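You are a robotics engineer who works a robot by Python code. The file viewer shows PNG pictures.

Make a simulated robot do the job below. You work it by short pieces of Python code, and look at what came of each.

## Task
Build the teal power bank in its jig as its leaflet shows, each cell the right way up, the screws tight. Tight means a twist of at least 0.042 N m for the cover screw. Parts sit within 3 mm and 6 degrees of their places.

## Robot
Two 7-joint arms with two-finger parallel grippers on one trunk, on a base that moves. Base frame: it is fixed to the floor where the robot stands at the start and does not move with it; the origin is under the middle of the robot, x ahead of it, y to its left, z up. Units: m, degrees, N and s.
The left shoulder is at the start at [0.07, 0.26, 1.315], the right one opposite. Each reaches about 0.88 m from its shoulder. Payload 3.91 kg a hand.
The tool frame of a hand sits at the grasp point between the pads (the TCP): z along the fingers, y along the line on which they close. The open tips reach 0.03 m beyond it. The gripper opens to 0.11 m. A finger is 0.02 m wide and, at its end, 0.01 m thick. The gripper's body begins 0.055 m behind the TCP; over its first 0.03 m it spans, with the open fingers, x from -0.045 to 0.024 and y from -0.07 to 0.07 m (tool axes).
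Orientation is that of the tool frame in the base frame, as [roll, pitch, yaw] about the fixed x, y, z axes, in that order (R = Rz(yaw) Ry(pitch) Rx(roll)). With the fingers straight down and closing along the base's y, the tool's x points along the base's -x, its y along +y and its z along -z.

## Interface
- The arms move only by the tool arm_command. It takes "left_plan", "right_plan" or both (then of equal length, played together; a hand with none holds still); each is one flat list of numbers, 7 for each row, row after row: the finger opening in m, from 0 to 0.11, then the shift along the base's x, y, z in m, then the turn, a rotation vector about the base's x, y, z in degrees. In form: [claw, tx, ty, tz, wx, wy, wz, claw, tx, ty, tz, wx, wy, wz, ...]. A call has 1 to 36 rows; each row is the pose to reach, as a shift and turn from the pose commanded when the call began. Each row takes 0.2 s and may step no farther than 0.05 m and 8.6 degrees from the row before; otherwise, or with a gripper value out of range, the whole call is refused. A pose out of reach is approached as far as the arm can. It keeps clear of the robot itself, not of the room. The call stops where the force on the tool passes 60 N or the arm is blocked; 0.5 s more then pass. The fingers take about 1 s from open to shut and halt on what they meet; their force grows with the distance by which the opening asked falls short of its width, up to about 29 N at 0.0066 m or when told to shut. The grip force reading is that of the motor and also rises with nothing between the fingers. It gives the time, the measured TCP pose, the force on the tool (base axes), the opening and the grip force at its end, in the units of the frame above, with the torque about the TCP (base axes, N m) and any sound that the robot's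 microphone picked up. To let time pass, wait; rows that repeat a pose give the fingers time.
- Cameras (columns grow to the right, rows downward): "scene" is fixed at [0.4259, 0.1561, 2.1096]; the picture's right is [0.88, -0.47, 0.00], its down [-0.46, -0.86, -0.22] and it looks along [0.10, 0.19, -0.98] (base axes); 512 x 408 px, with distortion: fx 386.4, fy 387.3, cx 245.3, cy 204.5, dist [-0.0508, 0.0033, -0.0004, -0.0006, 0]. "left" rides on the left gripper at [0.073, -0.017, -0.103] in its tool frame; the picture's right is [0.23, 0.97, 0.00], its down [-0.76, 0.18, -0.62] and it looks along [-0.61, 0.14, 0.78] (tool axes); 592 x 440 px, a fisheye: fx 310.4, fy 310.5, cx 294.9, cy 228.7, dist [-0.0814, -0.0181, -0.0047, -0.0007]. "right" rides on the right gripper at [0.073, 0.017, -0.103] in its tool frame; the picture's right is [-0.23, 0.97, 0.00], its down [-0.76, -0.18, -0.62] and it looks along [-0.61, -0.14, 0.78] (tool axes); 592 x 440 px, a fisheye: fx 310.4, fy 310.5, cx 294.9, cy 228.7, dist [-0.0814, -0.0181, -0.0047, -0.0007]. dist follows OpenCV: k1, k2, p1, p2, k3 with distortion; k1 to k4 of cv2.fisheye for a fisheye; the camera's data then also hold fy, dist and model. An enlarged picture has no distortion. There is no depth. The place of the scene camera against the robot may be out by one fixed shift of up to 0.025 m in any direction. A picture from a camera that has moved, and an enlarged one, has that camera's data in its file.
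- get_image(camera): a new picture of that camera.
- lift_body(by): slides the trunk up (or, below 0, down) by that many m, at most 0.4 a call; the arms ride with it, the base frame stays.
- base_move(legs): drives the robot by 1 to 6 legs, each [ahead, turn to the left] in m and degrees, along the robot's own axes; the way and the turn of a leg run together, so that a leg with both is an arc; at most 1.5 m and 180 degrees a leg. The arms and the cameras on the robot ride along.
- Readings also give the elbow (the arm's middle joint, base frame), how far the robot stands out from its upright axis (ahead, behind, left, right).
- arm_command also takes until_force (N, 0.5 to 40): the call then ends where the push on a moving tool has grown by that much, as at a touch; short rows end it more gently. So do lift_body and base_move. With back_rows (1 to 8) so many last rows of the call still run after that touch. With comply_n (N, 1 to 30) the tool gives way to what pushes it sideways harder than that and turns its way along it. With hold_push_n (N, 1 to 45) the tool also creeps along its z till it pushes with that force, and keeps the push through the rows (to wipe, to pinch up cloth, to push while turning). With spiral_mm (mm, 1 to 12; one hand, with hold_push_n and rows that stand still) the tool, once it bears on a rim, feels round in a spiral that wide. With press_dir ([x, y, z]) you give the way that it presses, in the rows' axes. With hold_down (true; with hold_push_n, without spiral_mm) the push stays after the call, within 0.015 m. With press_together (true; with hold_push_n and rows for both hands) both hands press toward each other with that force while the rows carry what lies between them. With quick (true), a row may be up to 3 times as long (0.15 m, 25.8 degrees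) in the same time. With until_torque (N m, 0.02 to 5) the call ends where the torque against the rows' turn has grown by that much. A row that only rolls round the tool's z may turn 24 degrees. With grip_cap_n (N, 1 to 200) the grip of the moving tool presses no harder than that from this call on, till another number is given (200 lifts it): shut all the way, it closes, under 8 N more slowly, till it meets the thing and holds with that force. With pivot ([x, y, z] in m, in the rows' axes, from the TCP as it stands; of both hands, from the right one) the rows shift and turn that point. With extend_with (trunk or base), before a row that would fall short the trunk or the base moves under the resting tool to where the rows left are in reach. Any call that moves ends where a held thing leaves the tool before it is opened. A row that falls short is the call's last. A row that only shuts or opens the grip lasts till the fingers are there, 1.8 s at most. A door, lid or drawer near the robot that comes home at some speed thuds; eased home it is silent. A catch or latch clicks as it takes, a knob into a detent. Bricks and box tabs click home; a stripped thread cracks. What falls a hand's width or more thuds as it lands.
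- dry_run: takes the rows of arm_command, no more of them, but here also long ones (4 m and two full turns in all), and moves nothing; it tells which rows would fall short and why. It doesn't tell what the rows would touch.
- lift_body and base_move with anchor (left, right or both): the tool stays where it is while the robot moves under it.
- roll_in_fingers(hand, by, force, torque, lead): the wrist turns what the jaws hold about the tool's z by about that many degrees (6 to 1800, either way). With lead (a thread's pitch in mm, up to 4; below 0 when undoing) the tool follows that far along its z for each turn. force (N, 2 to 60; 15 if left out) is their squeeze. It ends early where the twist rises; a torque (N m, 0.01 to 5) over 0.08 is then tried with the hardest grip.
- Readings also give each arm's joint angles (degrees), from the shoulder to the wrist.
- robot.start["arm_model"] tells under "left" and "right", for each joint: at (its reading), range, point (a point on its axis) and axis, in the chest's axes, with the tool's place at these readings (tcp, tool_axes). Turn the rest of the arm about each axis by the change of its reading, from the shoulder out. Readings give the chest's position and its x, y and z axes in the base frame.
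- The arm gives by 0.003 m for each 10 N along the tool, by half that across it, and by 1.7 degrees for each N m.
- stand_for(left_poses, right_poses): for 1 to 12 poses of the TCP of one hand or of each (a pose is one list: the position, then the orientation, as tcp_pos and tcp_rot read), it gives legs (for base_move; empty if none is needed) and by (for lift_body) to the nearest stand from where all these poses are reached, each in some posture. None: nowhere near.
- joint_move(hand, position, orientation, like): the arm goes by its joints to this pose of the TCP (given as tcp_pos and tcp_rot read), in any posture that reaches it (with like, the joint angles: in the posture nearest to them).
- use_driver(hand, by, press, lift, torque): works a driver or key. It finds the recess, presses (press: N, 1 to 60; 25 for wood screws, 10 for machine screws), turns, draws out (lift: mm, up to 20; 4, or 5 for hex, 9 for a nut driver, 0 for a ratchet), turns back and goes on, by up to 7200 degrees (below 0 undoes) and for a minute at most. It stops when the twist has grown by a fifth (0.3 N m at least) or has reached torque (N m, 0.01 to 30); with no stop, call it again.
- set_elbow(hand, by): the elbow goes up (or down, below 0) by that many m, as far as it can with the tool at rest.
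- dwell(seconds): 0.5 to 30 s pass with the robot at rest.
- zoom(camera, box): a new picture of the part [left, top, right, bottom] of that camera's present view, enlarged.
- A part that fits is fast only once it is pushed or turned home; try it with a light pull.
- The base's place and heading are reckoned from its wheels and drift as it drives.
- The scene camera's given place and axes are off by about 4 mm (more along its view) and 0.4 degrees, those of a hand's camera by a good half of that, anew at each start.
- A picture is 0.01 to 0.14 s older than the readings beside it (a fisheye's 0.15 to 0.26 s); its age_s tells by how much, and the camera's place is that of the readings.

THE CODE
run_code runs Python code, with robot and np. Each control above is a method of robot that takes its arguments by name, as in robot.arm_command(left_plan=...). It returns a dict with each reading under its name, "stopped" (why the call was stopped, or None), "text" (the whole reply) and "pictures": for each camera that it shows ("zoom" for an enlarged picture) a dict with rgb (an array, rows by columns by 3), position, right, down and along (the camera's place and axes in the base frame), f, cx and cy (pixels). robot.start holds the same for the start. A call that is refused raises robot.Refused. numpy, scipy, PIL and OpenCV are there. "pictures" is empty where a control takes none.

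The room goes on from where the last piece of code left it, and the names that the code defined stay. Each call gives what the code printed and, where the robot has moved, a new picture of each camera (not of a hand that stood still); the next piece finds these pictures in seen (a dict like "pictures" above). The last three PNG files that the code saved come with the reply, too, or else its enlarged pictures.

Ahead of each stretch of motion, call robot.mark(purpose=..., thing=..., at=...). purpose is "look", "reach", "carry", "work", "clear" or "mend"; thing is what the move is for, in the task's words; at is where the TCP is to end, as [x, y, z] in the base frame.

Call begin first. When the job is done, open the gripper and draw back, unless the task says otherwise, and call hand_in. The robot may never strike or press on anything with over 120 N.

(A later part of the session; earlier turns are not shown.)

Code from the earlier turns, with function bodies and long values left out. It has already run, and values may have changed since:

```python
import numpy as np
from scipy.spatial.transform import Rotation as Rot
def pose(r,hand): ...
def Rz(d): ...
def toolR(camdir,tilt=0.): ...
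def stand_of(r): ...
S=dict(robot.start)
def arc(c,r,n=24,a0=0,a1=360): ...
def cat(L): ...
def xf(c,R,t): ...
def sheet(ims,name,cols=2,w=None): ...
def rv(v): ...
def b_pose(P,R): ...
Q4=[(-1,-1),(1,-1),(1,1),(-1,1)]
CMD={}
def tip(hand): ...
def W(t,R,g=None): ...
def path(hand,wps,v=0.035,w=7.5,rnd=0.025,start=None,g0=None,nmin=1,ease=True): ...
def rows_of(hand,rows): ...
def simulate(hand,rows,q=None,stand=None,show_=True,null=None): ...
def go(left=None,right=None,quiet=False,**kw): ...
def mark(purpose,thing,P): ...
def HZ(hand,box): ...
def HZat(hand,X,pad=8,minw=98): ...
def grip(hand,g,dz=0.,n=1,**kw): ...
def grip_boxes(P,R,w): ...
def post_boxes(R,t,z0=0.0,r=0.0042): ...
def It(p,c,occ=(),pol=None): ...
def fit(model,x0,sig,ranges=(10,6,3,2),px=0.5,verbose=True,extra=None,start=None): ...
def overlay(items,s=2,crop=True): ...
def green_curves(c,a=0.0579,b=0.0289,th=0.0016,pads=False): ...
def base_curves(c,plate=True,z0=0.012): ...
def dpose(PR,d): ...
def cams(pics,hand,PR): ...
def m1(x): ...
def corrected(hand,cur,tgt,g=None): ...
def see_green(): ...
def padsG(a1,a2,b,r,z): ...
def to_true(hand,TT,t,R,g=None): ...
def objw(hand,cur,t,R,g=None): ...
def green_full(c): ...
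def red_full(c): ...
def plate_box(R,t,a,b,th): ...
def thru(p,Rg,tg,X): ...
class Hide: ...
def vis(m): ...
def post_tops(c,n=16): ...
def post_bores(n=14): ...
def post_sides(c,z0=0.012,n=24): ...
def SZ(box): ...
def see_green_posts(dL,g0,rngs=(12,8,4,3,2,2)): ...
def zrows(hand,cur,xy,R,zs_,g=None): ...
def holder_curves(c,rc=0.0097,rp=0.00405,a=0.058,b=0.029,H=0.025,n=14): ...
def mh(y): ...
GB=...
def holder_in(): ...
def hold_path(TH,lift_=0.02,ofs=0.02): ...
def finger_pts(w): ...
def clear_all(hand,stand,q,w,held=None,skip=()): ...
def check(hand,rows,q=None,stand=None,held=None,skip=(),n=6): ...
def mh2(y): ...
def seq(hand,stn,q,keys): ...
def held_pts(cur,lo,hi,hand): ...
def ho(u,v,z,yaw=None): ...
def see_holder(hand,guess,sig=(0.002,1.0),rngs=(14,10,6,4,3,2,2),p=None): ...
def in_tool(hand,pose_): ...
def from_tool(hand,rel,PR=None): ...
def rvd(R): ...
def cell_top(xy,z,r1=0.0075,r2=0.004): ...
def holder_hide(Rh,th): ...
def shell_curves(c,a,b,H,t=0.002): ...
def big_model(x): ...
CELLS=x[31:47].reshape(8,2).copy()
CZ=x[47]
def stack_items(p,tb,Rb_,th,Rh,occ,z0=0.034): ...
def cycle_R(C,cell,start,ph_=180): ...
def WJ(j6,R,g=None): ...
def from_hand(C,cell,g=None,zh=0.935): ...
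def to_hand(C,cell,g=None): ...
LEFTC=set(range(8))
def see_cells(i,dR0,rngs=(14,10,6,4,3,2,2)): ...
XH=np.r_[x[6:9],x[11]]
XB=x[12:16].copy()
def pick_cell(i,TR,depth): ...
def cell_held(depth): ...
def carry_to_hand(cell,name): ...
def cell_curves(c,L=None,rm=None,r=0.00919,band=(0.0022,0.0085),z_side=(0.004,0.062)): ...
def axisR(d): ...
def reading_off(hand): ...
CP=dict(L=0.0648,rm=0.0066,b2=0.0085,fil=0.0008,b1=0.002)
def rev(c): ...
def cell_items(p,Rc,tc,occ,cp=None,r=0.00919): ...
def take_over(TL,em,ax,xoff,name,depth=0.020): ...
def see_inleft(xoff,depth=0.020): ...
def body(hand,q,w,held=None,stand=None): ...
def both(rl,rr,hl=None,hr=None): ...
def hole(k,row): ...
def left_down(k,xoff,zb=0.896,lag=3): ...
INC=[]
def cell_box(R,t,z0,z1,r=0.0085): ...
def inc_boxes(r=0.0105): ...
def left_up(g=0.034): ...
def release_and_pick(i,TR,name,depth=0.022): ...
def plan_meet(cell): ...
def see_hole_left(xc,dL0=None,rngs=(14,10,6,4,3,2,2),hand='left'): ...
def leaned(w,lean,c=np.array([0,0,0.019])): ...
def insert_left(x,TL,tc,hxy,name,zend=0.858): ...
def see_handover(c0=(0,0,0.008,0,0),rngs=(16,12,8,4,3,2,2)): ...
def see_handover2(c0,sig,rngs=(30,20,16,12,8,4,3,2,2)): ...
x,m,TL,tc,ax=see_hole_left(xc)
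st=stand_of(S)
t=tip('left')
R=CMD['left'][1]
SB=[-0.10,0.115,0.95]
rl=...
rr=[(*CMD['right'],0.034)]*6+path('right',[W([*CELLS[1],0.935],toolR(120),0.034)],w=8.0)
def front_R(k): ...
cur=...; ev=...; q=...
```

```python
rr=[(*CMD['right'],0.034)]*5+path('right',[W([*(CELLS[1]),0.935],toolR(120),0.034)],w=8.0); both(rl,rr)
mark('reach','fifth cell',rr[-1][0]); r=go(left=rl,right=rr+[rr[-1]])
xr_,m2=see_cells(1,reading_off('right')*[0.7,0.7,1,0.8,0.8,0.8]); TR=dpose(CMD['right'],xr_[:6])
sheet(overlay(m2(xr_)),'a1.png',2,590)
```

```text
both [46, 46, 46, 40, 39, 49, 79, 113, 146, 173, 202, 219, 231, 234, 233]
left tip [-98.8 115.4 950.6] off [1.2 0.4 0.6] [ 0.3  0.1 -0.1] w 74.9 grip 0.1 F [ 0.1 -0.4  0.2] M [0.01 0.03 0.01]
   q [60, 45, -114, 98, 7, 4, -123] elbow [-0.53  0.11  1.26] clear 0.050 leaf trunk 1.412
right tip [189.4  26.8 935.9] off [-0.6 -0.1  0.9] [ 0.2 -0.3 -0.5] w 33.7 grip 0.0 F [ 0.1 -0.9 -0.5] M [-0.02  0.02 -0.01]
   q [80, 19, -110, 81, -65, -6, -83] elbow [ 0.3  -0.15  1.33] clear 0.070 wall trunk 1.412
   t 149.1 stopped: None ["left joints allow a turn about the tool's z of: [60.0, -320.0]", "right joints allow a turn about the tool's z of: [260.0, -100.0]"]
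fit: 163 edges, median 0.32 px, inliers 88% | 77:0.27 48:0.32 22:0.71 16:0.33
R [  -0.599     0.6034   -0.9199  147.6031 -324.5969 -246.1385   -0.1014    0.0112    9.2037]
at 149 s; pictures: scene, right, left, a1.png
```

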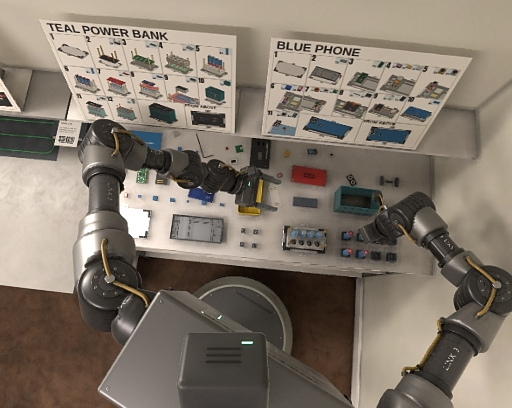

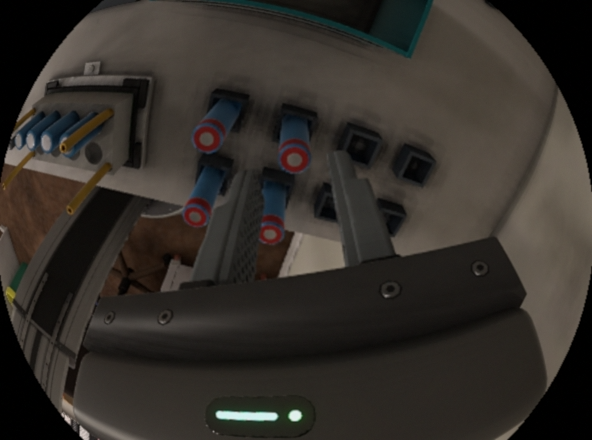

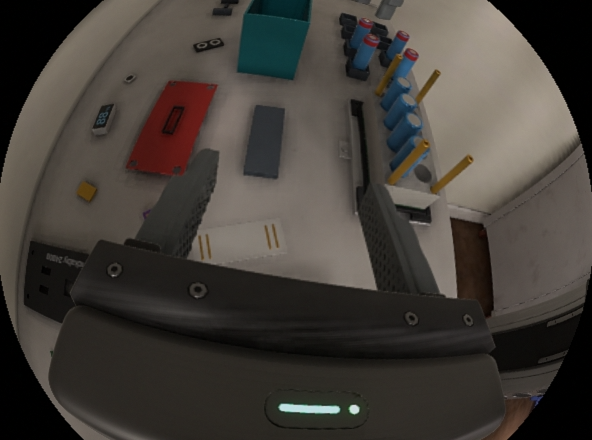

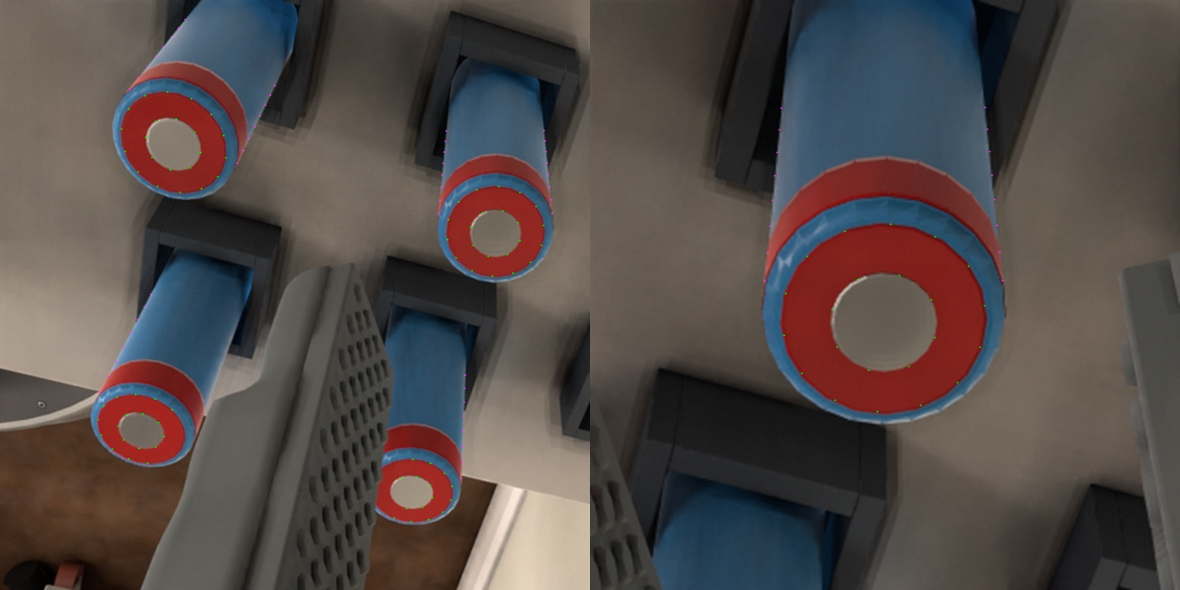

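```python
def clear2d(hxy,yaw,xoff,w,extra=()):
    R=toolR(yaw); c=np.array(hxy)-xoff*R[:2,0]; out=[]
    circ=[(u,v,0.0092) for u,v in list(INC)+list(extra)]+[(XB[0]-0.0004+sx*0.053,XB[1]+sy*0.022,0.0035) for sx,sy in Q4]
    for u,v,r_ in circ:
        d=(np.array([u,v])-c)@R[:2,:2]; dx=max(abs(d[0])-0.010,0); dy=max(w/2-abs(d[1]),abs(d[1])-w/2-0.0105,0)
        out.append((np.hypot(dx,dy)-r_,u,v))
    return [(round(a*1000,1),round(u*1000),round(v*1000)) for a,u,v in sorted(out)[:3]]
for yaw,xo in ((60,0),(58,0),(62,0),(60,0.0005),(60,-0.0005)): print(yaw,xo,clear2d(hole(0,-1),yaw,xo,0.0175),clear2d(hole(0,-1),yaw,xo,0.024))
for k in (1,2,3):
    for xo in (0.004,0.0045): print(k,xo,clear2d(hole(k,-1),135,xo,0.0175,[hole(i,-1) for i in range(k)]),clear2d(hole(k,-1),135,xo,0.024,[hole(i,-1) for i in range(k)]))
DEP=0.019
def pick2(i,TR,yaw,xoff,name):
    R=toolR(yaw); w=to_true('right',TR,np.r_[CELLS[i],CZ-DEP]-xoff*R[:,0],R,0.027)
    mark('reach',name,w[0]); go(right=path('right',[w],v=0.012),quiet=True); r=grip('right',0.0); LEFTC.discard(i); return r
def plan_front(k,yaw,xoff,zb=0.903):
    t=tip('right'); R0_=CMD['right'][1]; R=toolR(yaw); h_=hole(k,-1)-xoff*R[:2,0]; zt=zb+0.0651-DEP+0.002
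    Rm=Rot.from_rotvec(Rot.from_matrix(R@R0_.T).as_rotvec()*0.8).as_matrix()@R0_
    r0=[(CMD['right'][0]+[0,0,dz],R0_,0.0) for dz in (0.004,0.014,0.030)]
    wp=[W([t[0],t[1],0.985],R0_),W([0.5*(t[0]+h_[0]),0.5*(t[1]+h_[1]),1.018],Rot.from_rotvec(Rot.from_matrix(R@R0_.T).as_rotvec()*0.45).as_matrix()@R0_),W([h_[0],h_[1],1.012],R),W([h_[0],h_[1],zt],R)]
    rows=r0+path('right',wp,rnd=0.015,w=8.2,start=r0[-1][:2],g0=0.0,ease=False)
    e=rows[-1]; rows=rows[:-1]+[((rows[-2][0]*0.25+e[0]*0.75),e[1],0.0),e]
    check('right',rows,held=cell_held(DEP),skip=('cells','stack'),n=4); print([((a[0]+a[1]@[xoff,0,0.095-DEP])*1000).round(0).astype(int).tolist() for a in rows]); return rows
r=pick2(1,TR,120,0.0,'fifth cell')
rr=plan_front(0,60,0.0)
```

```text
60 0 [(np.float64(2.5), -33, 14), (np.float64(2.5), -49, -20), (np.float64(13.6), -49, 24)] [(np.float64(2.5), -33, 14), (np.float64(3.1), -49, -20), (np.float64(11.5), -49, 24)]
58 0 [(np.float64(2.0), -33, 14), (np.float64(2.8), -49, -20), (np.float64(13.4), -49, 24)] [(np.float64(2.0), -33, 14), (np.float64(3.6), -49, -20), (np.float64(11.1), -49, 24)]
62 0 [(np.float64(2.2), -49, -20), (np.float64(2.9), -33, 14), (np.float64(13.8), -49, 24)] [(np.float64(2.6), -49, -20), (np.float64(2.9), -33, 14), (np.float64(11.9), -49, 24)]
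60 0.0005 [(np.float64(2.0), -49, -20), (np.float64(3.0), -33, 14), (np.float64(13.9), -49, 24)] [(np.float64(2.6), -49, -20), (np.float64(3.0), -33, 14), (np.float64(11.9), -49, 24)]
60 -0.0005 [(np.float64(2.0), -33, 14), (np.float64(3.0), -49, -20), (np.float64(13.2), -49, 24)] [(np.float64(2.0), -33, 14), (np.float64(3.5), -49, -20), (np.float64(11.1), -49, 24)]
1 0.004 [(np.float64(2.5), -33, -11), (np.float64(2.5), -8, 14), (np.float64(6.9), 17, 14)] [(np.float64(2.5), -33, -11), (np.float64(2.5), -8, 14), (np.float64(3.7), 17, 14)]
1 0.0045 [(np.float64(3.0), -33, -11), (np.float64(3.0), -8, 14), (np.float64(6.9), 17, 14)] [(np.float64(3.0), -33, -11), (np.float64(3.0), -8, 14), (np.float64(3.7), 17, 14)]
2 0.004 [(np.float64(2.5), -8, -11), (np.float64(2.5), 17, 14), (np.float64(6.9), 42, 14)] [(np.float64(2.5), -8, -11), (np.float64(2.5), 17, 14), (np.float64(3.7), 42, 14)]
2 0.0045 [(np.float64(3.0), -8, -11), (np.float64(3.0), 17, 14), (np.float64(6.9), 42, 14)] [(np.float64(3.0), -8, -11), (np.float64(3.0), 17, 14), (np.float64(3.7), 42, 14)]
3 0.004 [(np.float64(2.1), 57, -20), (np.float64(2.5), 17, -11), (np.float64(2.5), 42, 14)] [(np.float64(2.5), 17, -11), (np.float64(2.5), 42, 14), (np.float64(5.0), 57, -20)]
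3 0.0045 [(np.float64(1.9), 57, -20), (np.float64(3.0), 17, -11), (np.float64(3.0), 42, 14)] [(np.float64(3.0), 17, -11), (np.float64(3.0), 42, 14), (np.float64(4.8), 57, -20)]
right tip [189.6  26.8 895.3] off [-1.   0.6  0.9] [ 0.3 -0.6 -0.7] w 17.1 grip 28.3 F [-0.1 -0.6 -0.3] M [ 0.02 -0.02  0.01]
   q [75, 18, -112, 75, -61, -7, -87] elbow [ 0.29 -0.15  1.31] clear 0.081 wall trunk 1.412
   t 150.9 stopped: None ['left_mean force: [-0.1, -0.35, -0.1]', 'right_mean force: [-0.42, -0.29, 0.23]', "right joints allow a turn about the tool's z of: [270.0, -100.0]"]
right 15 rows err 0.0000 margin 0 end [  73.   -1. -102.   92.  -79.  -17.    8.] [ 0.18 -0.09  1.3 ] postsL 2@14 postsR 22@8 shell 52@0 wall 60@4
[[190, 26, 852], [190, 26, 862], [190, 26, 878], [190, 26, 913], [181, 24, 941], [149, 19, 951], [116, 14, 961], [84, 8, 970], [55, 4, 971], [28, -1, 969], [1, -6, 968], [-26, -10, 965], [-33, -11, 939], [-33, -11, 914], [-33, -11, 905]]
at 151 s; pictures: scene, right
```

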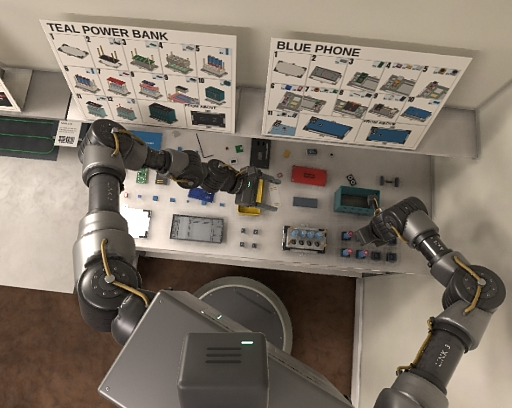

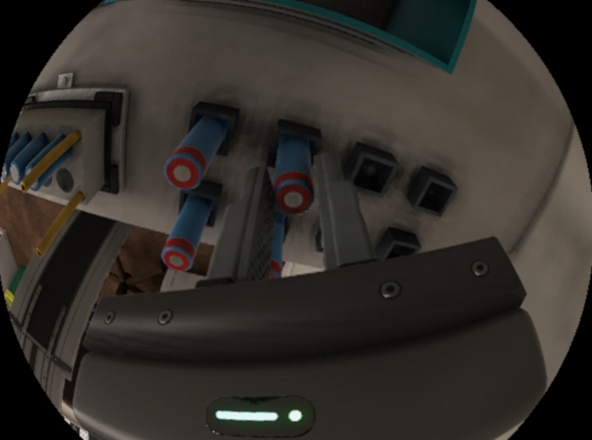

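```python
d=robot.dry_run(right_plan=rows_of('right',rr)); print(d['text'])
def see_hole_right(xc,dR0=None,rngs=(14,10,6,4,3,2,2),sig=(0.001,0.0003,0.002,0.3,1.0)):
    Rh=Rz(XH[3]); th=XH[:3]
    dR0=reading_off('right')*[0.7,0.7,1,0.8,0.8,0.8] if dR0 is None else dR0
    p1=HZ('right',[240,90,350,225]); p2=HZat('right',np.array([[XH[0]+sx*0.058,XH[1]+sy*0.03,0.889] for sx,sy in Q4]+[[XH[0]+sx*0.053,XH[1]+sy*0.022,0.947] for sx,sy in Q4]),10)
    def m(x):
        Rb_=Rz(XB[3]+x[13]); tb=XB[:3]+[x[11],x[12],0]
        TR=dpose(CMD['right'],x[:6]); tc=TR[0]+TR[1]@x[6:9]; Rc=axisR(TR[1]@rv([x[9],x[10],0])@[0,0,-1])
        gb=grip_boxes(*TR,S['right_width']+0.0022); occ=gb+cell_box(Rc,tc,-0.066,0.0005,0.0105)+inc_boxes(0.0115)
        q1,q2=cams([p1,p2],'right',TR)
        return cell_items(q1,Rc,tc,gb+inc_boxes(0.0115)+post_boxes(Rb_,tb))+stack_items(q1,tb,Rb_,th,Rh,occ)+stack_items(q2,tb,Rb_,th,Rh,occ)
    x,sd=fit(m,np.r_[dR0,xc[:5],-0.0004,0.0001,0.1],[0.002]*3+[0.25]*3+list(sig)+[0.0003,0.0003,0.3],ranges=rngs)
    TR=dpose(CMD['right'],x[:6]); top=TR[0]+TR[1]@x[6:9]; ax=TR[1]@rv([x[9],x[10],0])@[0,0,1]; tc=top+ax*CP['L']
    print('R',(x[:6]*1000).round(2),'cell',(x[6:]*1000).round(2),'sd',(sd[:11]*1000).round(2)); print('bottom',(tc*1000).round(2),'axis',ax.round(4))
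    return x,m,TR,tc,ax
if 'short' not in d['text'] or 'no row' in d['text'].lower():
    mark('carry','fifth cell, red end up, to the front row of the cell holder',rr[-1][0]); r=go(right=rr+[rr[-1]])
    x,m,TR,tc,ax=see_hole_right([0,0,0.011,0,0]); print(hole(0,-1)*1000); sheet(overlay(m(x)),'a1.png',2,800)
```

```text
every row is in reach
right tip [-35.1  -9.5 952.2] off [-2.2  1.7  1.1] [-0.1 -0.6 -0.2] w 17.1 grip 29.1 F [-0.1  0.4 -0.6] M [-0.02  0.01  0.  ]
   q [83, -5, -116, 94, -66, -9, 14] elbow [ 0.16 -0.07  1.35] clear 0.135 leaf trunk 1.412
   t 154.4 stopped: None ["right joints allow a turn about the tool's z of: [160.0, -200.0]"]
fit: 319 edges, median 0.34 px, inliers 83% | 28:0.33 11:0.19 11:0.31 5:1.22 12:0.15 33:0.42 26:0.33 73:0.40 120:0.36
R [  -0.33    0.07    0.33  -43.76 -435.35  -22.44] cell [ -0.1   -0.09  11.12  69.07 672.16  -0.36   0.21 124.12] sd [ 0.16  0.11  0.13 57.79 95.5  72.14  0.16  0.06  0.26 54.18 82.8 ]
bottom [-32.84 -10.53 905.19] axis [ 0.0124  0.01   -0.9999]
[-33.2764 -11.209 ]
at 154 s; pictures: scene, right, a1.png
```

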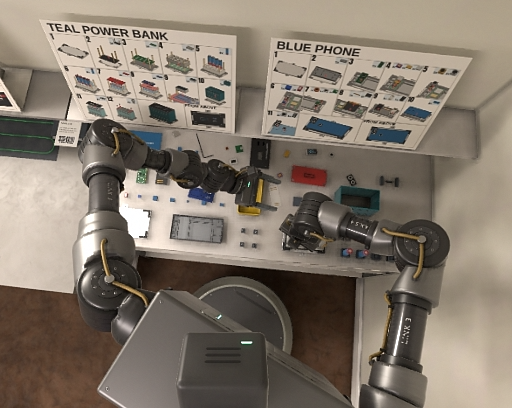

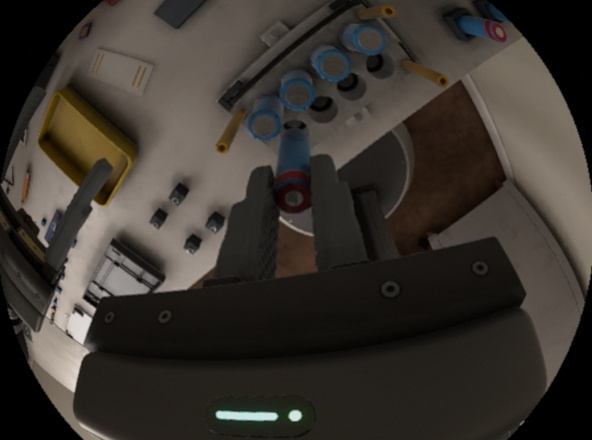

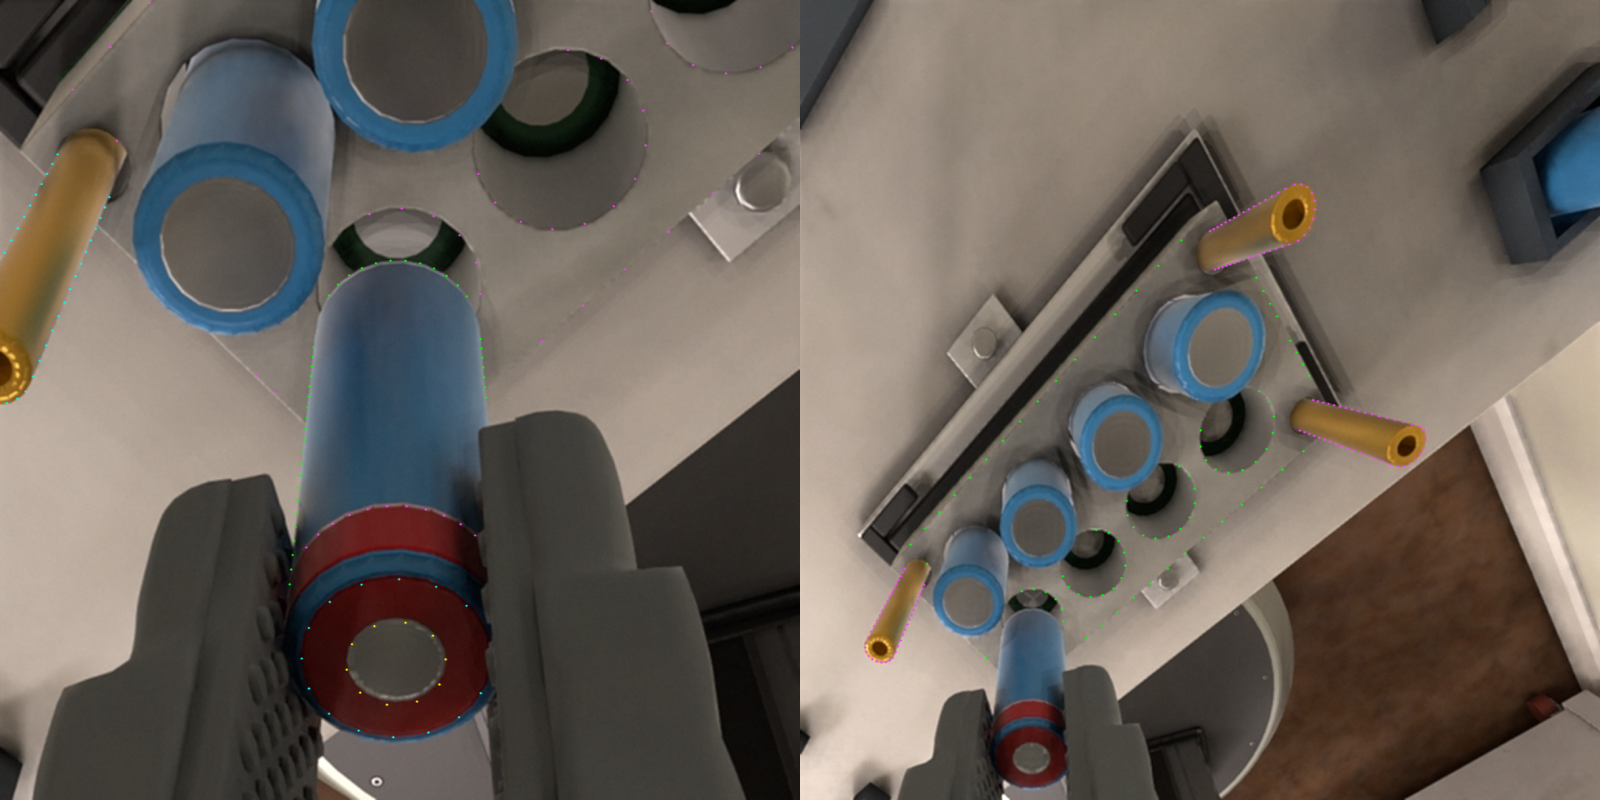

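```python
q2=m(x)[-1][0]; TRk=TR
def mc(y): return [It(q2,arc([y[2*i],y[2*i+1],y[8]],CP['rm'],20),grip_boxes(*TRk,0.02)) for i in range(4)]
y,sd=fit(mc,np.r_[np.array(INC[:4]).ravel(),0.9265],[0.0005]*8+[0.002],ranges=(8,4,3,2)); print((y[:8].reshape(4,2)-np.array(INC[:4]))*1000,y[8],sd[8])
def insert_right(x,TR,tc,hxy,yaw,name,zend=0.858):
    Rc=TR[1]@rv([x[9],x[10],0]); z0=tc[2]
    zs_=[z0-0.001,z0-0.005,z0-0.010,0.8915,0.888,0.884,0.879,0.874,0.869,0.865,0.863,0.8613,0.8596,zend]
    rows=zrows('right',(tc,Rc),hxy,toolR(yaw),zs_)
    mark('carry',name,rows[-2][0]); c0=CMD['right'][0][2]
    r=go(right=rows,until_force=4.0)
    P,R=b_pose(*pose(S,'right')); print('cell bottom z ~',round((tc[2]+P[2]-c0)*1000,1)); return r
r=insert_right(x,TR,tc,hole(0,-1),60,'fifth cell into the front row of the cell holder')
```

```text
fit: 80 edges, median 0.14 px, inliers 90% | 20:0.09 20:0.24 20:0.31 20:0.13
[[ 0.2342 -0.5967]
 [ 0.281   0.0418]
 [ 0.2686  0.0547]
 [ 0.3907 -0.2314]] 0.925632888984205 0.0005891618176871668
right tip [-33.5 -11.5 908. ] off [ 0.1 -0.5 -0.7] [ 0.  0. -0.] w 17.1 grip 28.5 F [0.4 0.1 0.3] M [-0.02 -0.    0.  ]
   q [78, -6, -118, 88, -62, -10, 8] elbow [ 0.16 -0.08  1.32] clear 0.142 shelf trunk 1.412
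   t 157.8 stopped: stopped in row 14 (right hand): the force on the tool changed by as much as was asked; the commanded pose now lies on the row's line, as far along as the tool got ["right joints allow a turn about the tool's z of: [170.0, -190.0]", "stopped in row 14 (right hand): the force on the tool changed by as much as was asked; the commanded pose now lies on the row's line, as far along as the tool got"]
cell bottom z ~ 862.1
at 158 s; pictures: scene, right
```

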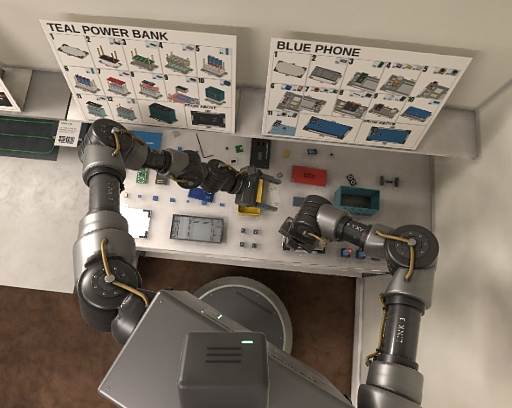

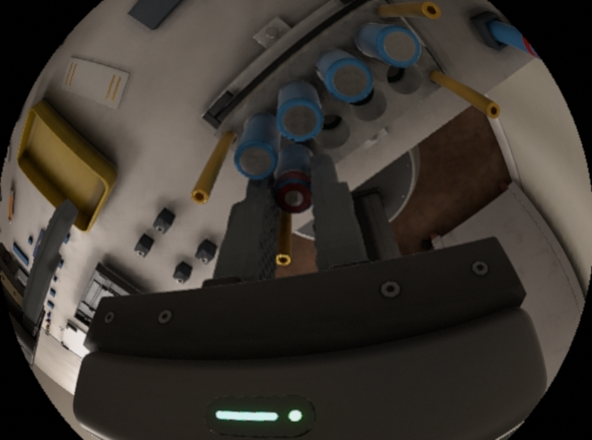

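```python
def leave_to(ci,yaw=135):
    t=tip('right'); R0_=CMD['right'][1]; R=toolR(yaw); c=np.array(CELLS[ci])-0.0045*R[:2,0]
    Rm=Rot.from_rotvec(Rot.from_matrix(R@R0_.T).as_rotvec()*0.6).as_matrix()@R0_
    r0=[(CMD['right'][0]+[0,0,dz],R0_,0.024) for dz in (0.006,0.022)]
    rows=r0+path('right',[W([t[0],t[1],0.972],R0_,0.024),W([0.085,0.5*(t[1]+c[1]),0.975],Rm,0.034),W([c[0],c[1],0.935],R,0.034)],rnd=0.012,w=8.2,start=r0[-1][:2],g0=0.024,ease=False)
    e=rows[-1]; rows=rows[:-1]+[((rows[-2][0]*0.25+e[0]*0.75),e[1],e[2]),e]
    check('right',rows,skip=('stack',),n=4); print([((a[0]+a[1]@[0,0,0.03])*1000).round(0).astype(int).tolist() for a in rows]); return rows
INC.append(tuple(hole(0,-1)))
rr=leave_to(5)
mark('clear','fifth cell',CMD['right'][0]+[0,0,0.05]); grip('right',0.024,quiet=True); print(S['right_width'])
mark('reach','sixth cell',rr[-1][0]); r=go(right=rr+[rr[-1]])
xr_,m2=see_cells(5,reading_off('right')*[0.7,0.7,1,0.8,0.8,0.8]); TR=dpose(CMD['right'],xr_[:6])
sheet(overlay(m2(xr_)),'a1.png',2,500)
```

```text
right 14 rows err 0.0000 margin 14 end [  90.   20. -133.   97.  -47.   -5.  -85.] [ 0.32 -0.15  1.39] postsL -4@0 cells 18@13 postsR 25@6 wall 58@13
[[-34, -11, 915], [-34, -11, 931], [-33, -11, 963], [-19, -12, 972], [2, -14, 973], [22, -16, 973], [42, -18, 974], [63, -19, 974], [83, -21, 974], [110, -24, 966], [138, -26, 955], [166, -29, 945], [186, -31, 938], [193, -32, 935]]
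0.024
right tip [193.1 -32.9 934.7] off [ 0.2 -1.5 -0.3] [ 0.3  0.1 -0.2] w 33.7 grip 0.1 F [0.5 0.1 0.1] M [ 0.02 -0.01 -0.03]
   q [87, 23, -125, 97, -54, -7, -88] elbow [ 0.33 -0.16  1.37] clear 0.045 wall trunk 1.410
   t 161.6 stopped: None ["right joints allow a turn about the tool's z of: [270.0, -90.0]"]
fit: 150 edges, median 0.24 px, inliers 93% | 66:0.16 47:0.34 21:0.68 16:0.24
R [  -2.1408   -0.1731   -0.5999   -6.019   209.3958 -165.9048   -0.004     0.1374    9.1997]
at 162 s; pictures: scene, right, a1.png
```

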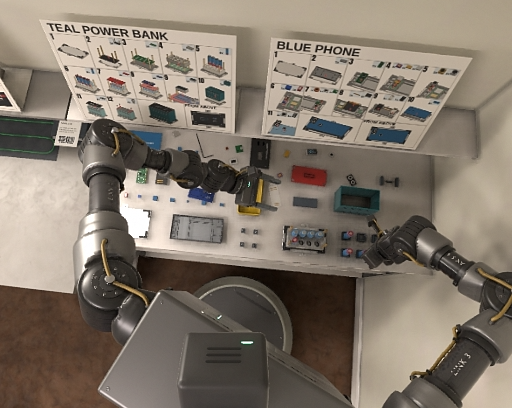

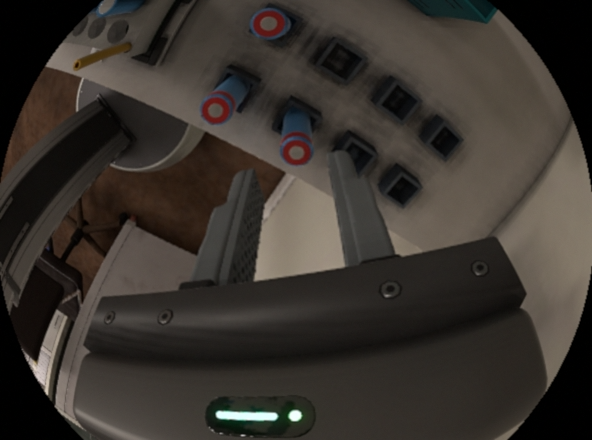

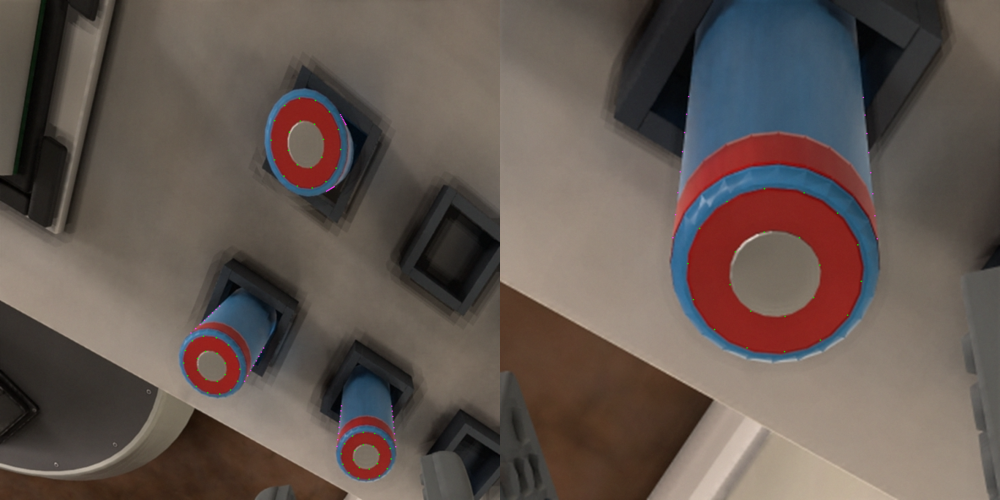

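```python
def cycle_a(ci,k,xoff,name,zb=0.897):
    global x,m,TR,tc,ax
    r=pick2(ci,TR,135,xoff,name)
    if abs(S['right_width']-0.0171)>0.0012: print('grip?'); return
    rr=plan_front(k,135,xoff,zb)
    mark('carry',name+', red end up, to the front row of the cell holder',rr[-1][0]); r=go(right=rr+[rr[-1]])
    x,m,TR,tc,ax=see_hole_right([xoff,0,0.011,0,0]); print(hole(k,-1)*1000); sheet(overlay(m(x)),'a1.png',2,700)
cycle_a(5,1,0.0045,'sixth cell')
```

```text
right tip [194.8 -30.7 893.6] off [-0.4  0.5 -0.5] [ 0.2 -0.  -0.4] w 17.1 grip 28.9 F [ 0.3 -1.7  0.1] M [-0.01  0.04 -0.01]
   q [81, 22, -125, 91, -52, -9, -92] elbow [ 0.32 -0.16  1.34] clear 0.054 wall trunk 1.411
   t 163.5 stopped: None ['left_mean force: [-0.08, -0.18, 0.09]', 'right_mean force: [-0.28, 0.54, 0.09]', "right joints allow a turn about the tool's z of: [280.0, -90.0]"]
right 14 rows err 0.0000 margin 18 end [  83.   -1. -119.   96.  -62.  -10.  -63.] [ 0.19 -0.08  1.35] postsL 20@13 postsR 21@8 wall 39@4 shell 82@0
[[192, -28, 852], [192, -28, 862], [192, -28, 878], [192, -28, 911], [185, -28, 939], [155, -25, 951], [123, -22, 962], [91, -20, 970], [58, -17, 970], [25, -14, 968], [-4, -12, 962], [-8, -11, 932], [-8, -11, 907], [-8, -11, 899]]
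right tip [ -6.2 -13.4 944.8] off [-1.   1.  -0.3] [ 0.   0.1 -0.2] w 16.7 grip 28.8 F [-0.3  0.3  0.2] M [ 0.01 -0.02  0.04]
   q [83, -1, -118, 96, -63, -10, -64] elbow [ 0.19 -0.08  1.35] clear 0.151 shelf trunk 1.411
   t 166.7 stopped: None ["right joints allow a turn about the tool's z of: [240.0, -120.0]"]
fit: 270 edges, median 0.39 px, inliers 81% | 32:0.16 11:0.53 16:0.75 10:0.64 8:0.19 15:0.24 8:0.18 34:0.55 136:0.49
R [   0.25    0.52    1.69  141.76 -164.99   37.62] cell [  5.76  -0.     9.08 351.    12.83  -0.11   0.07 -74.91] sd [  0.13   0.18   0.13 117.07  78.54 108.19   0.15   0.06   0.28  52.67  82.96]
bottom [ -9.    -9.89 902.59] axis [-0.0016 -0.0017 -1.    ]
[ -8.2764 -11.209 ]
at 167 s; pictures: scene, right, a1.png
```

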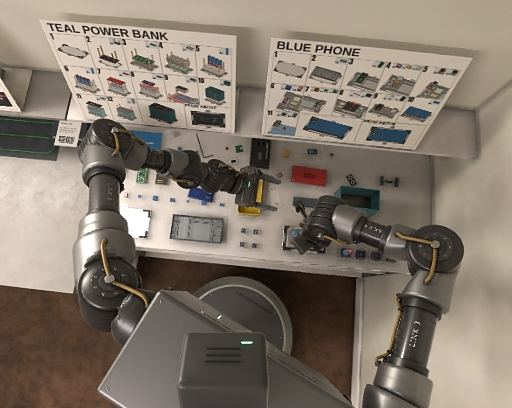

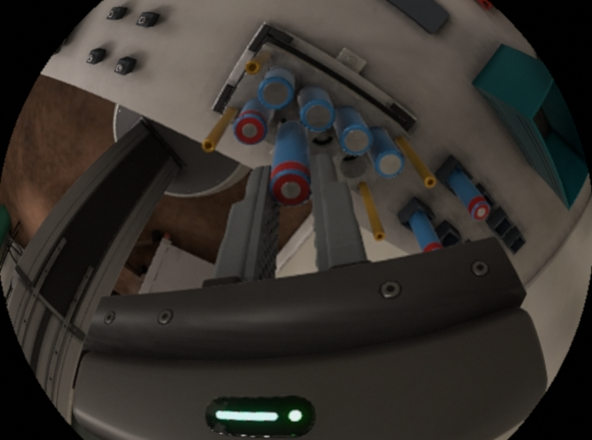

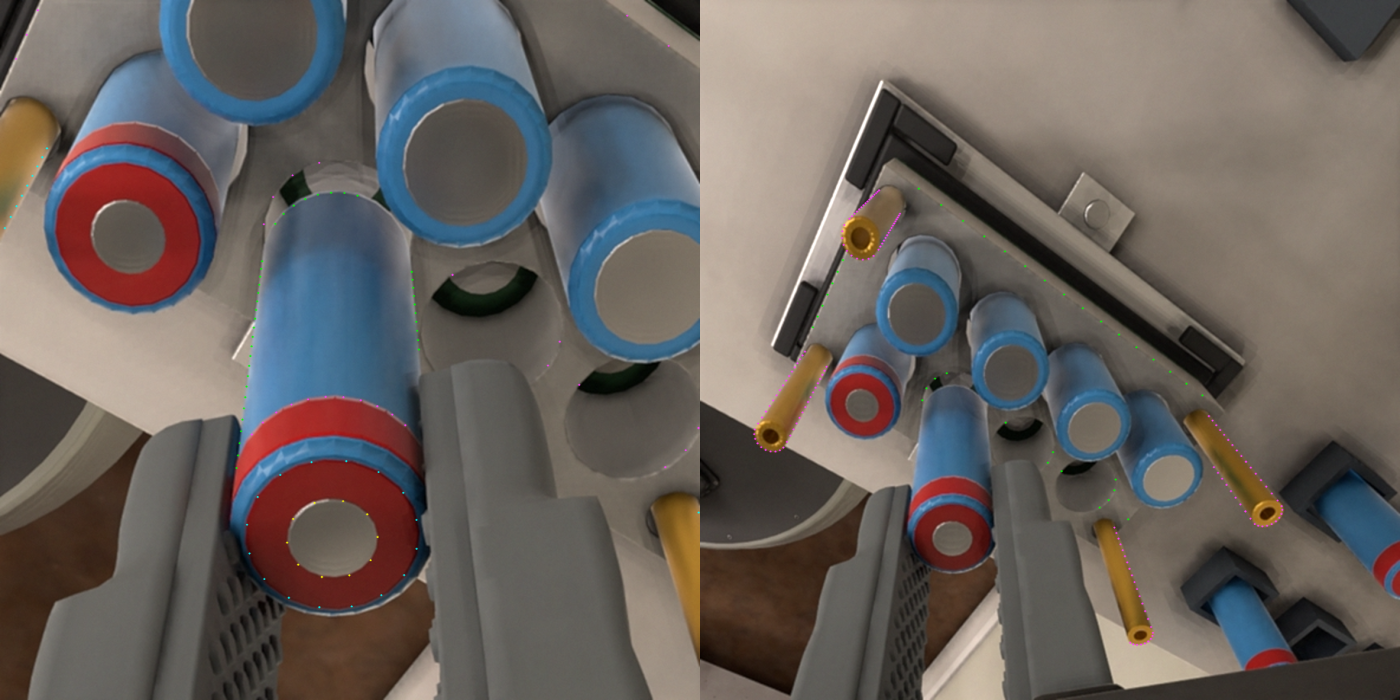

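```python
x1,m1,TR1,tc1,ax1=see_hole_right([0.0045,0,0.0108,0,0],sig=(0.0003,0.0002,0.0001,0.2,0.5))
x2,m2_,TR2,tc2,ax2=see_hole_right(x[6:11],x[:6],rngs=(4,3,2,2))
a=overlay(m1(x1),s=4)[0]; b=overlay(m2_(x2),s=4)[0]
sheet([a[1150:2250,600:1700],b[1150:2250,600:1700]],'a1.png',2,880)
```

```text
fit: 261 edges, median 0.48 px, inliers 78% | 32:0.51 11:0.35 9:1.15 10:0.58 8:0.41 15:0.25 8:0.15 32:0.63 136:0.48
R [   0.27    0.47    1.69  183.04 -148.71    6.08] cell [   4.92   -0.31   10.77  229.23  322.91   -0.1     0.03 -102.07] sd [  0.13   0.18   0.13 114.87  78.66 115.22   0.06   0.04   0.1   60.86  63.33]
bottom [ -8.77 -10.34 900.9 ] axis [-0.0042  0.0044 -1.    ]
fit: 269 edges, median 0.42 px, inliers 78% | 32:0.17 11:0.60 16:0.50 10:0.96 8:0.33 15:0.34 8:0.14 34:0.59 135:0.50
R [   0.21    0.46    1.72  180.53 -197.67   87.58] cell [  5.91   0.06   8.76 395.58 -42.25  -0.13   0.04 -21.17] sd [  0.13   0.18   0.13 117.15  78.37 107.54   0.14   0.05   0.25  50.3   82.42]
bottom [ -9.05  -9.83 902.94] axis [-0.0009 -0.0023 -1.    ]
at 167 s; pictures: a1.png
```

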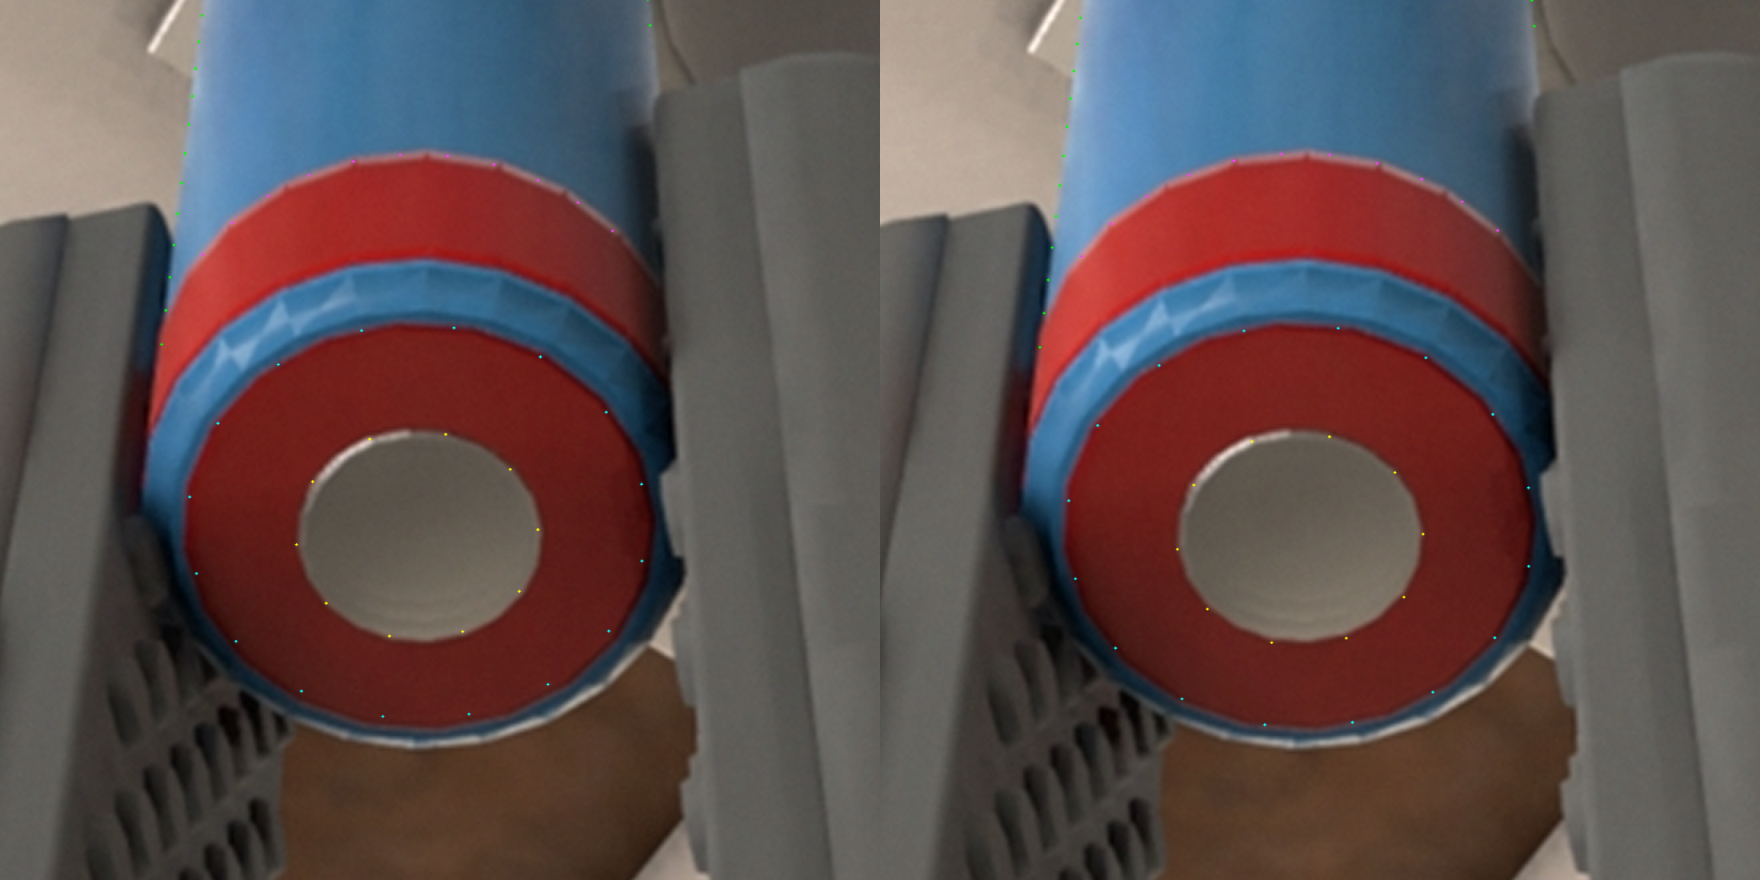

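```python
Rh=Rz(XH[3]); th=XH[:3]
pp=[HZat('right',np.array([[XB[0]+sx*0.053,XB[1]+sy*0.022,z] for z in (0.889,0.946)]),14,100) for sx,sy in Q4]
pc=HZat('right',np.array([[u,v,0.926] for u,v in INC]),24)
def m3(y):
    Rb_=Rz(XB[3]+y[8]); tb=XB[:3]+[y[6],y[7],0]; T=dpose(CMD['right'],y[:6]); top=T[0]+T[1]@x[6:9]; Rc=axisR(T[1]@rv([x[9],x[10],0])@[0,0,-1])
    occ=grip_boxes(*T,S['right_width']+0.0022)+cell_box(Rc,top,-0.066,0.0005,0.0105)+inc_boxes(0.0115); out=[]
    for q in cams(pp,'right',T): out+=stack_items(q,tb,Rb_,th,Rh,occ)+[It(q,xf(post_bores(),Rb_,tb),occ)]
    q=cams([pc],'right',T)[0]
    out.append(It(q,cat([arc([INC[i][0]+y[10+2*i],INC[i][1]+y[11+2*i],y[9]],CP['rm'],24) for i in range(4)])))
    return out
y,sd=fit(m3,np.r_[reading_off('right')*[0.7,0.7,1,0.8,0.8,0.8],-0.0003,0.0001,0.1,0.926,np.zeros(8)],[0.002]*3+[0.25]*3+[0.0003,0.0003,0.3,0.002]+[0.0004]*8,ranges=(20,14,10,6,4,3,2,2))
print((y*1000).round(2),(sd*1000).round(2)); sheet(overlay(m3(y)),'a1.png',3,590)
```

```text
fit: 216 edges, median 0.30 px, inliers 85% | 2:0.22 19:0.55 6:0.30 2:1.04 15:0.52 2:0.41 2:0.10 24:0.24 2:1.35 5:0.20 30:0.66 11:0.98 96:0.22
[   0.43    0.51   -1.34  -67.93  -37.31   30.11    0.15    0.15 -238.7   923.62    0.49   -0.59    0.31   -0.04    0.27   -0.03    0.16   -0.36] [ 0.05  0.07  0.07 43.52 29.97 37.02  0.04  0.04 41.04  0.33  0.06  0.11  0.09  0.1   0.14  0.1   0.19  0.1 ]
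at 167 s; pictures: a1.png
```

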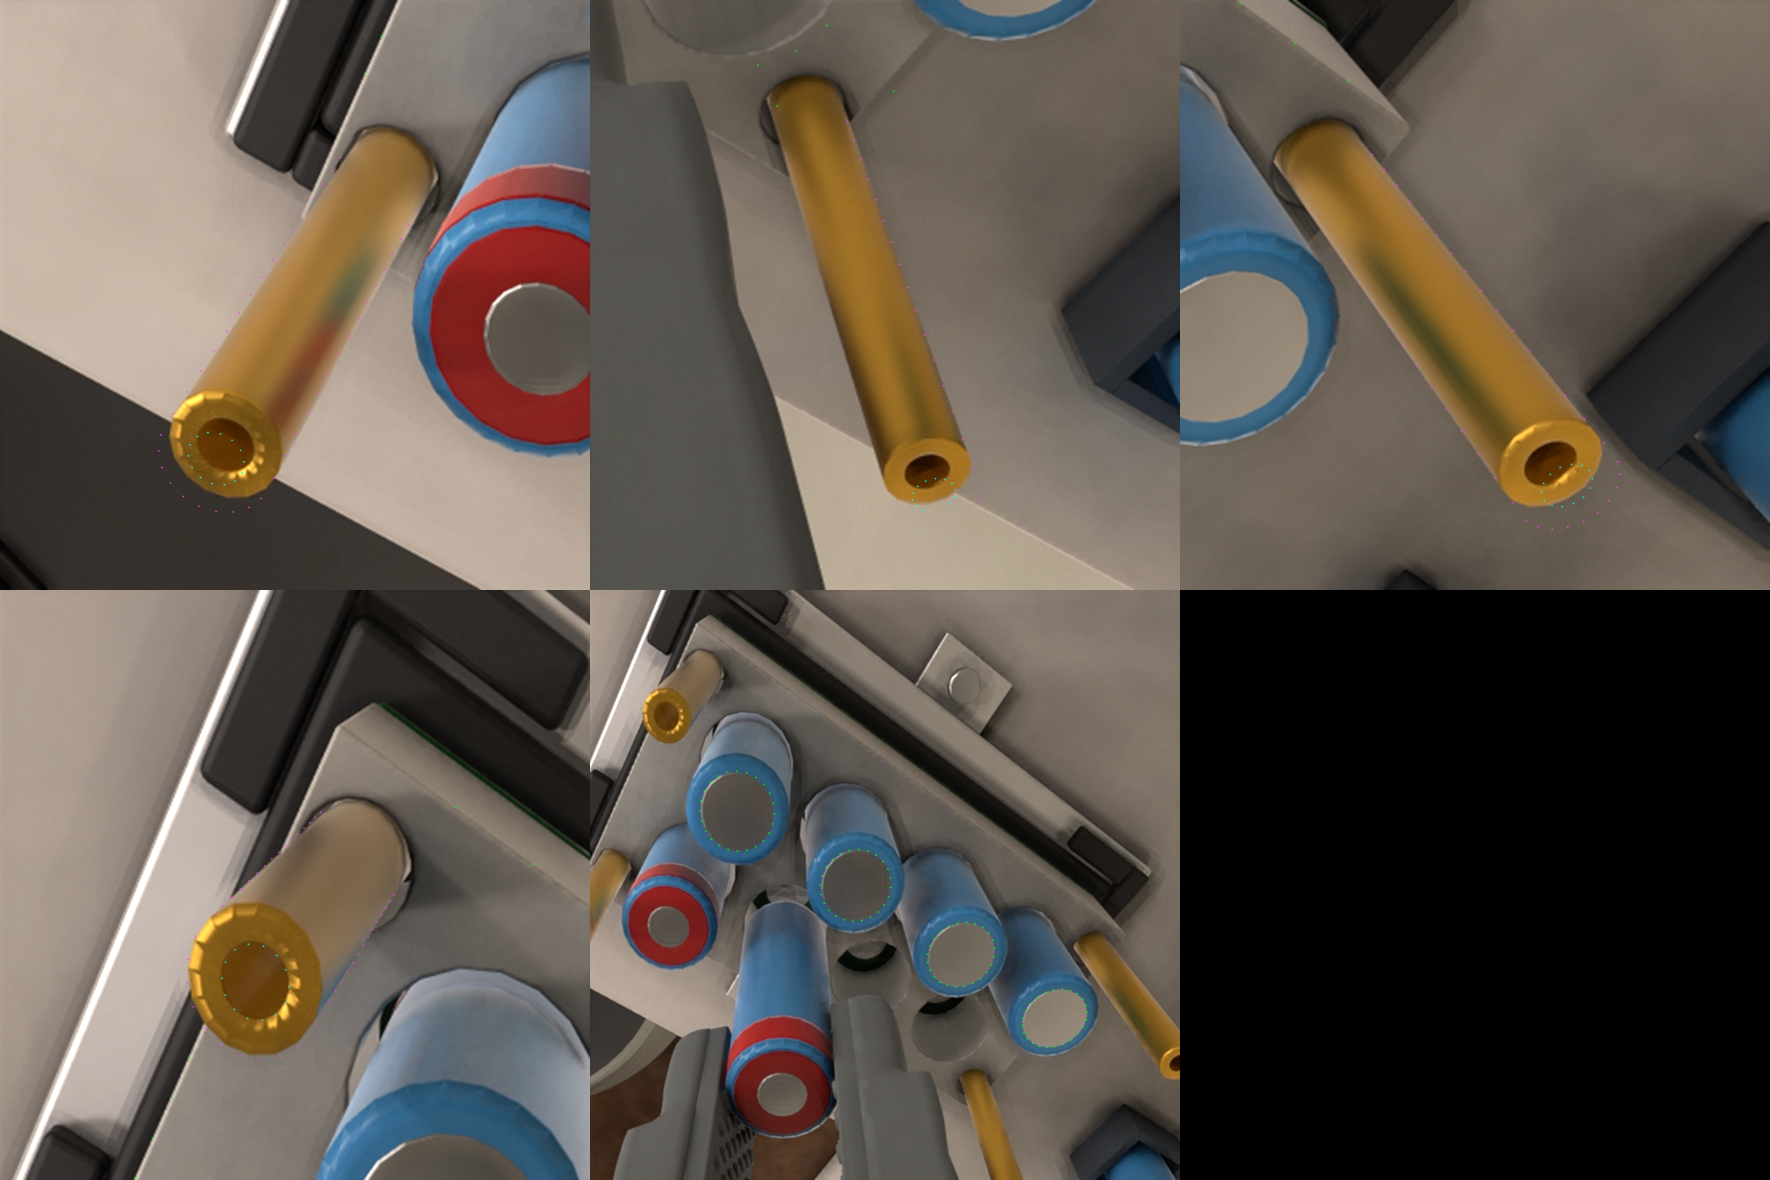

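```python
def insert_right(x,TR,tc,hxy,yaw,name,zend=0.858):
    Rc=TR[1]@rv([x[9],x[10],0]); z0=tc[2]
    top=[z0-0.001]+list(np.linspace(z0-0.001,0.8915,int(np.ceil((z0-0.8925)/0.0049))+1)[1:])
    zs_=top+[0.888,0.884,0.879,0.874,0.869,0.865,0.863,0.8613,0.8596,zend]
    rows=zrows('right',(tc,Rc),hxy,toolR(yaw),zs_)
    mark('carry',name,rows[-2][0]); c0=CMD['right'][0][2]
    r=go(right=rows,until_force=4.0)
    P,R=b_pose(*pose(S,'right')); print('cell bottom z ~',round((tc[2]+P[2]-c0)*1000,1)); return r
r=insert_right(x,TR,tc,hole(1,-1),135,'sixth cell into the front row of the cell holder')
```

```text
right tip [ -3.7 -15.7 906.1] off [ 0.4 -0.3 -0.2] [-0.  0.  0.] w 16.7 grip 29.3 F [-0.3 -0.9  0.2] M [-0.03 -0.03  0.03]
   q [79, -2, -121, 91, -59, -11, -67] elbow [ 0.18 -0.08  1.32] clear 0.144 bench trunk 1.412
   t 169.8 stopped: stopped in row 13 (right hand): the force on the tool changed by as much as was asked; the commanded pose now lies on the row's line, as far along as the tool got ["right joints allow a turn about the tool's z of: [250.0, -120.0]", "stopped in row 13 (right hand): the force on the tool changed by as much as was asked; the commanded pose now lies on the row's line, as far along as the tool got"]
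cell bottom z ~ 863.6
at 170 s; pictures: scene, right
```

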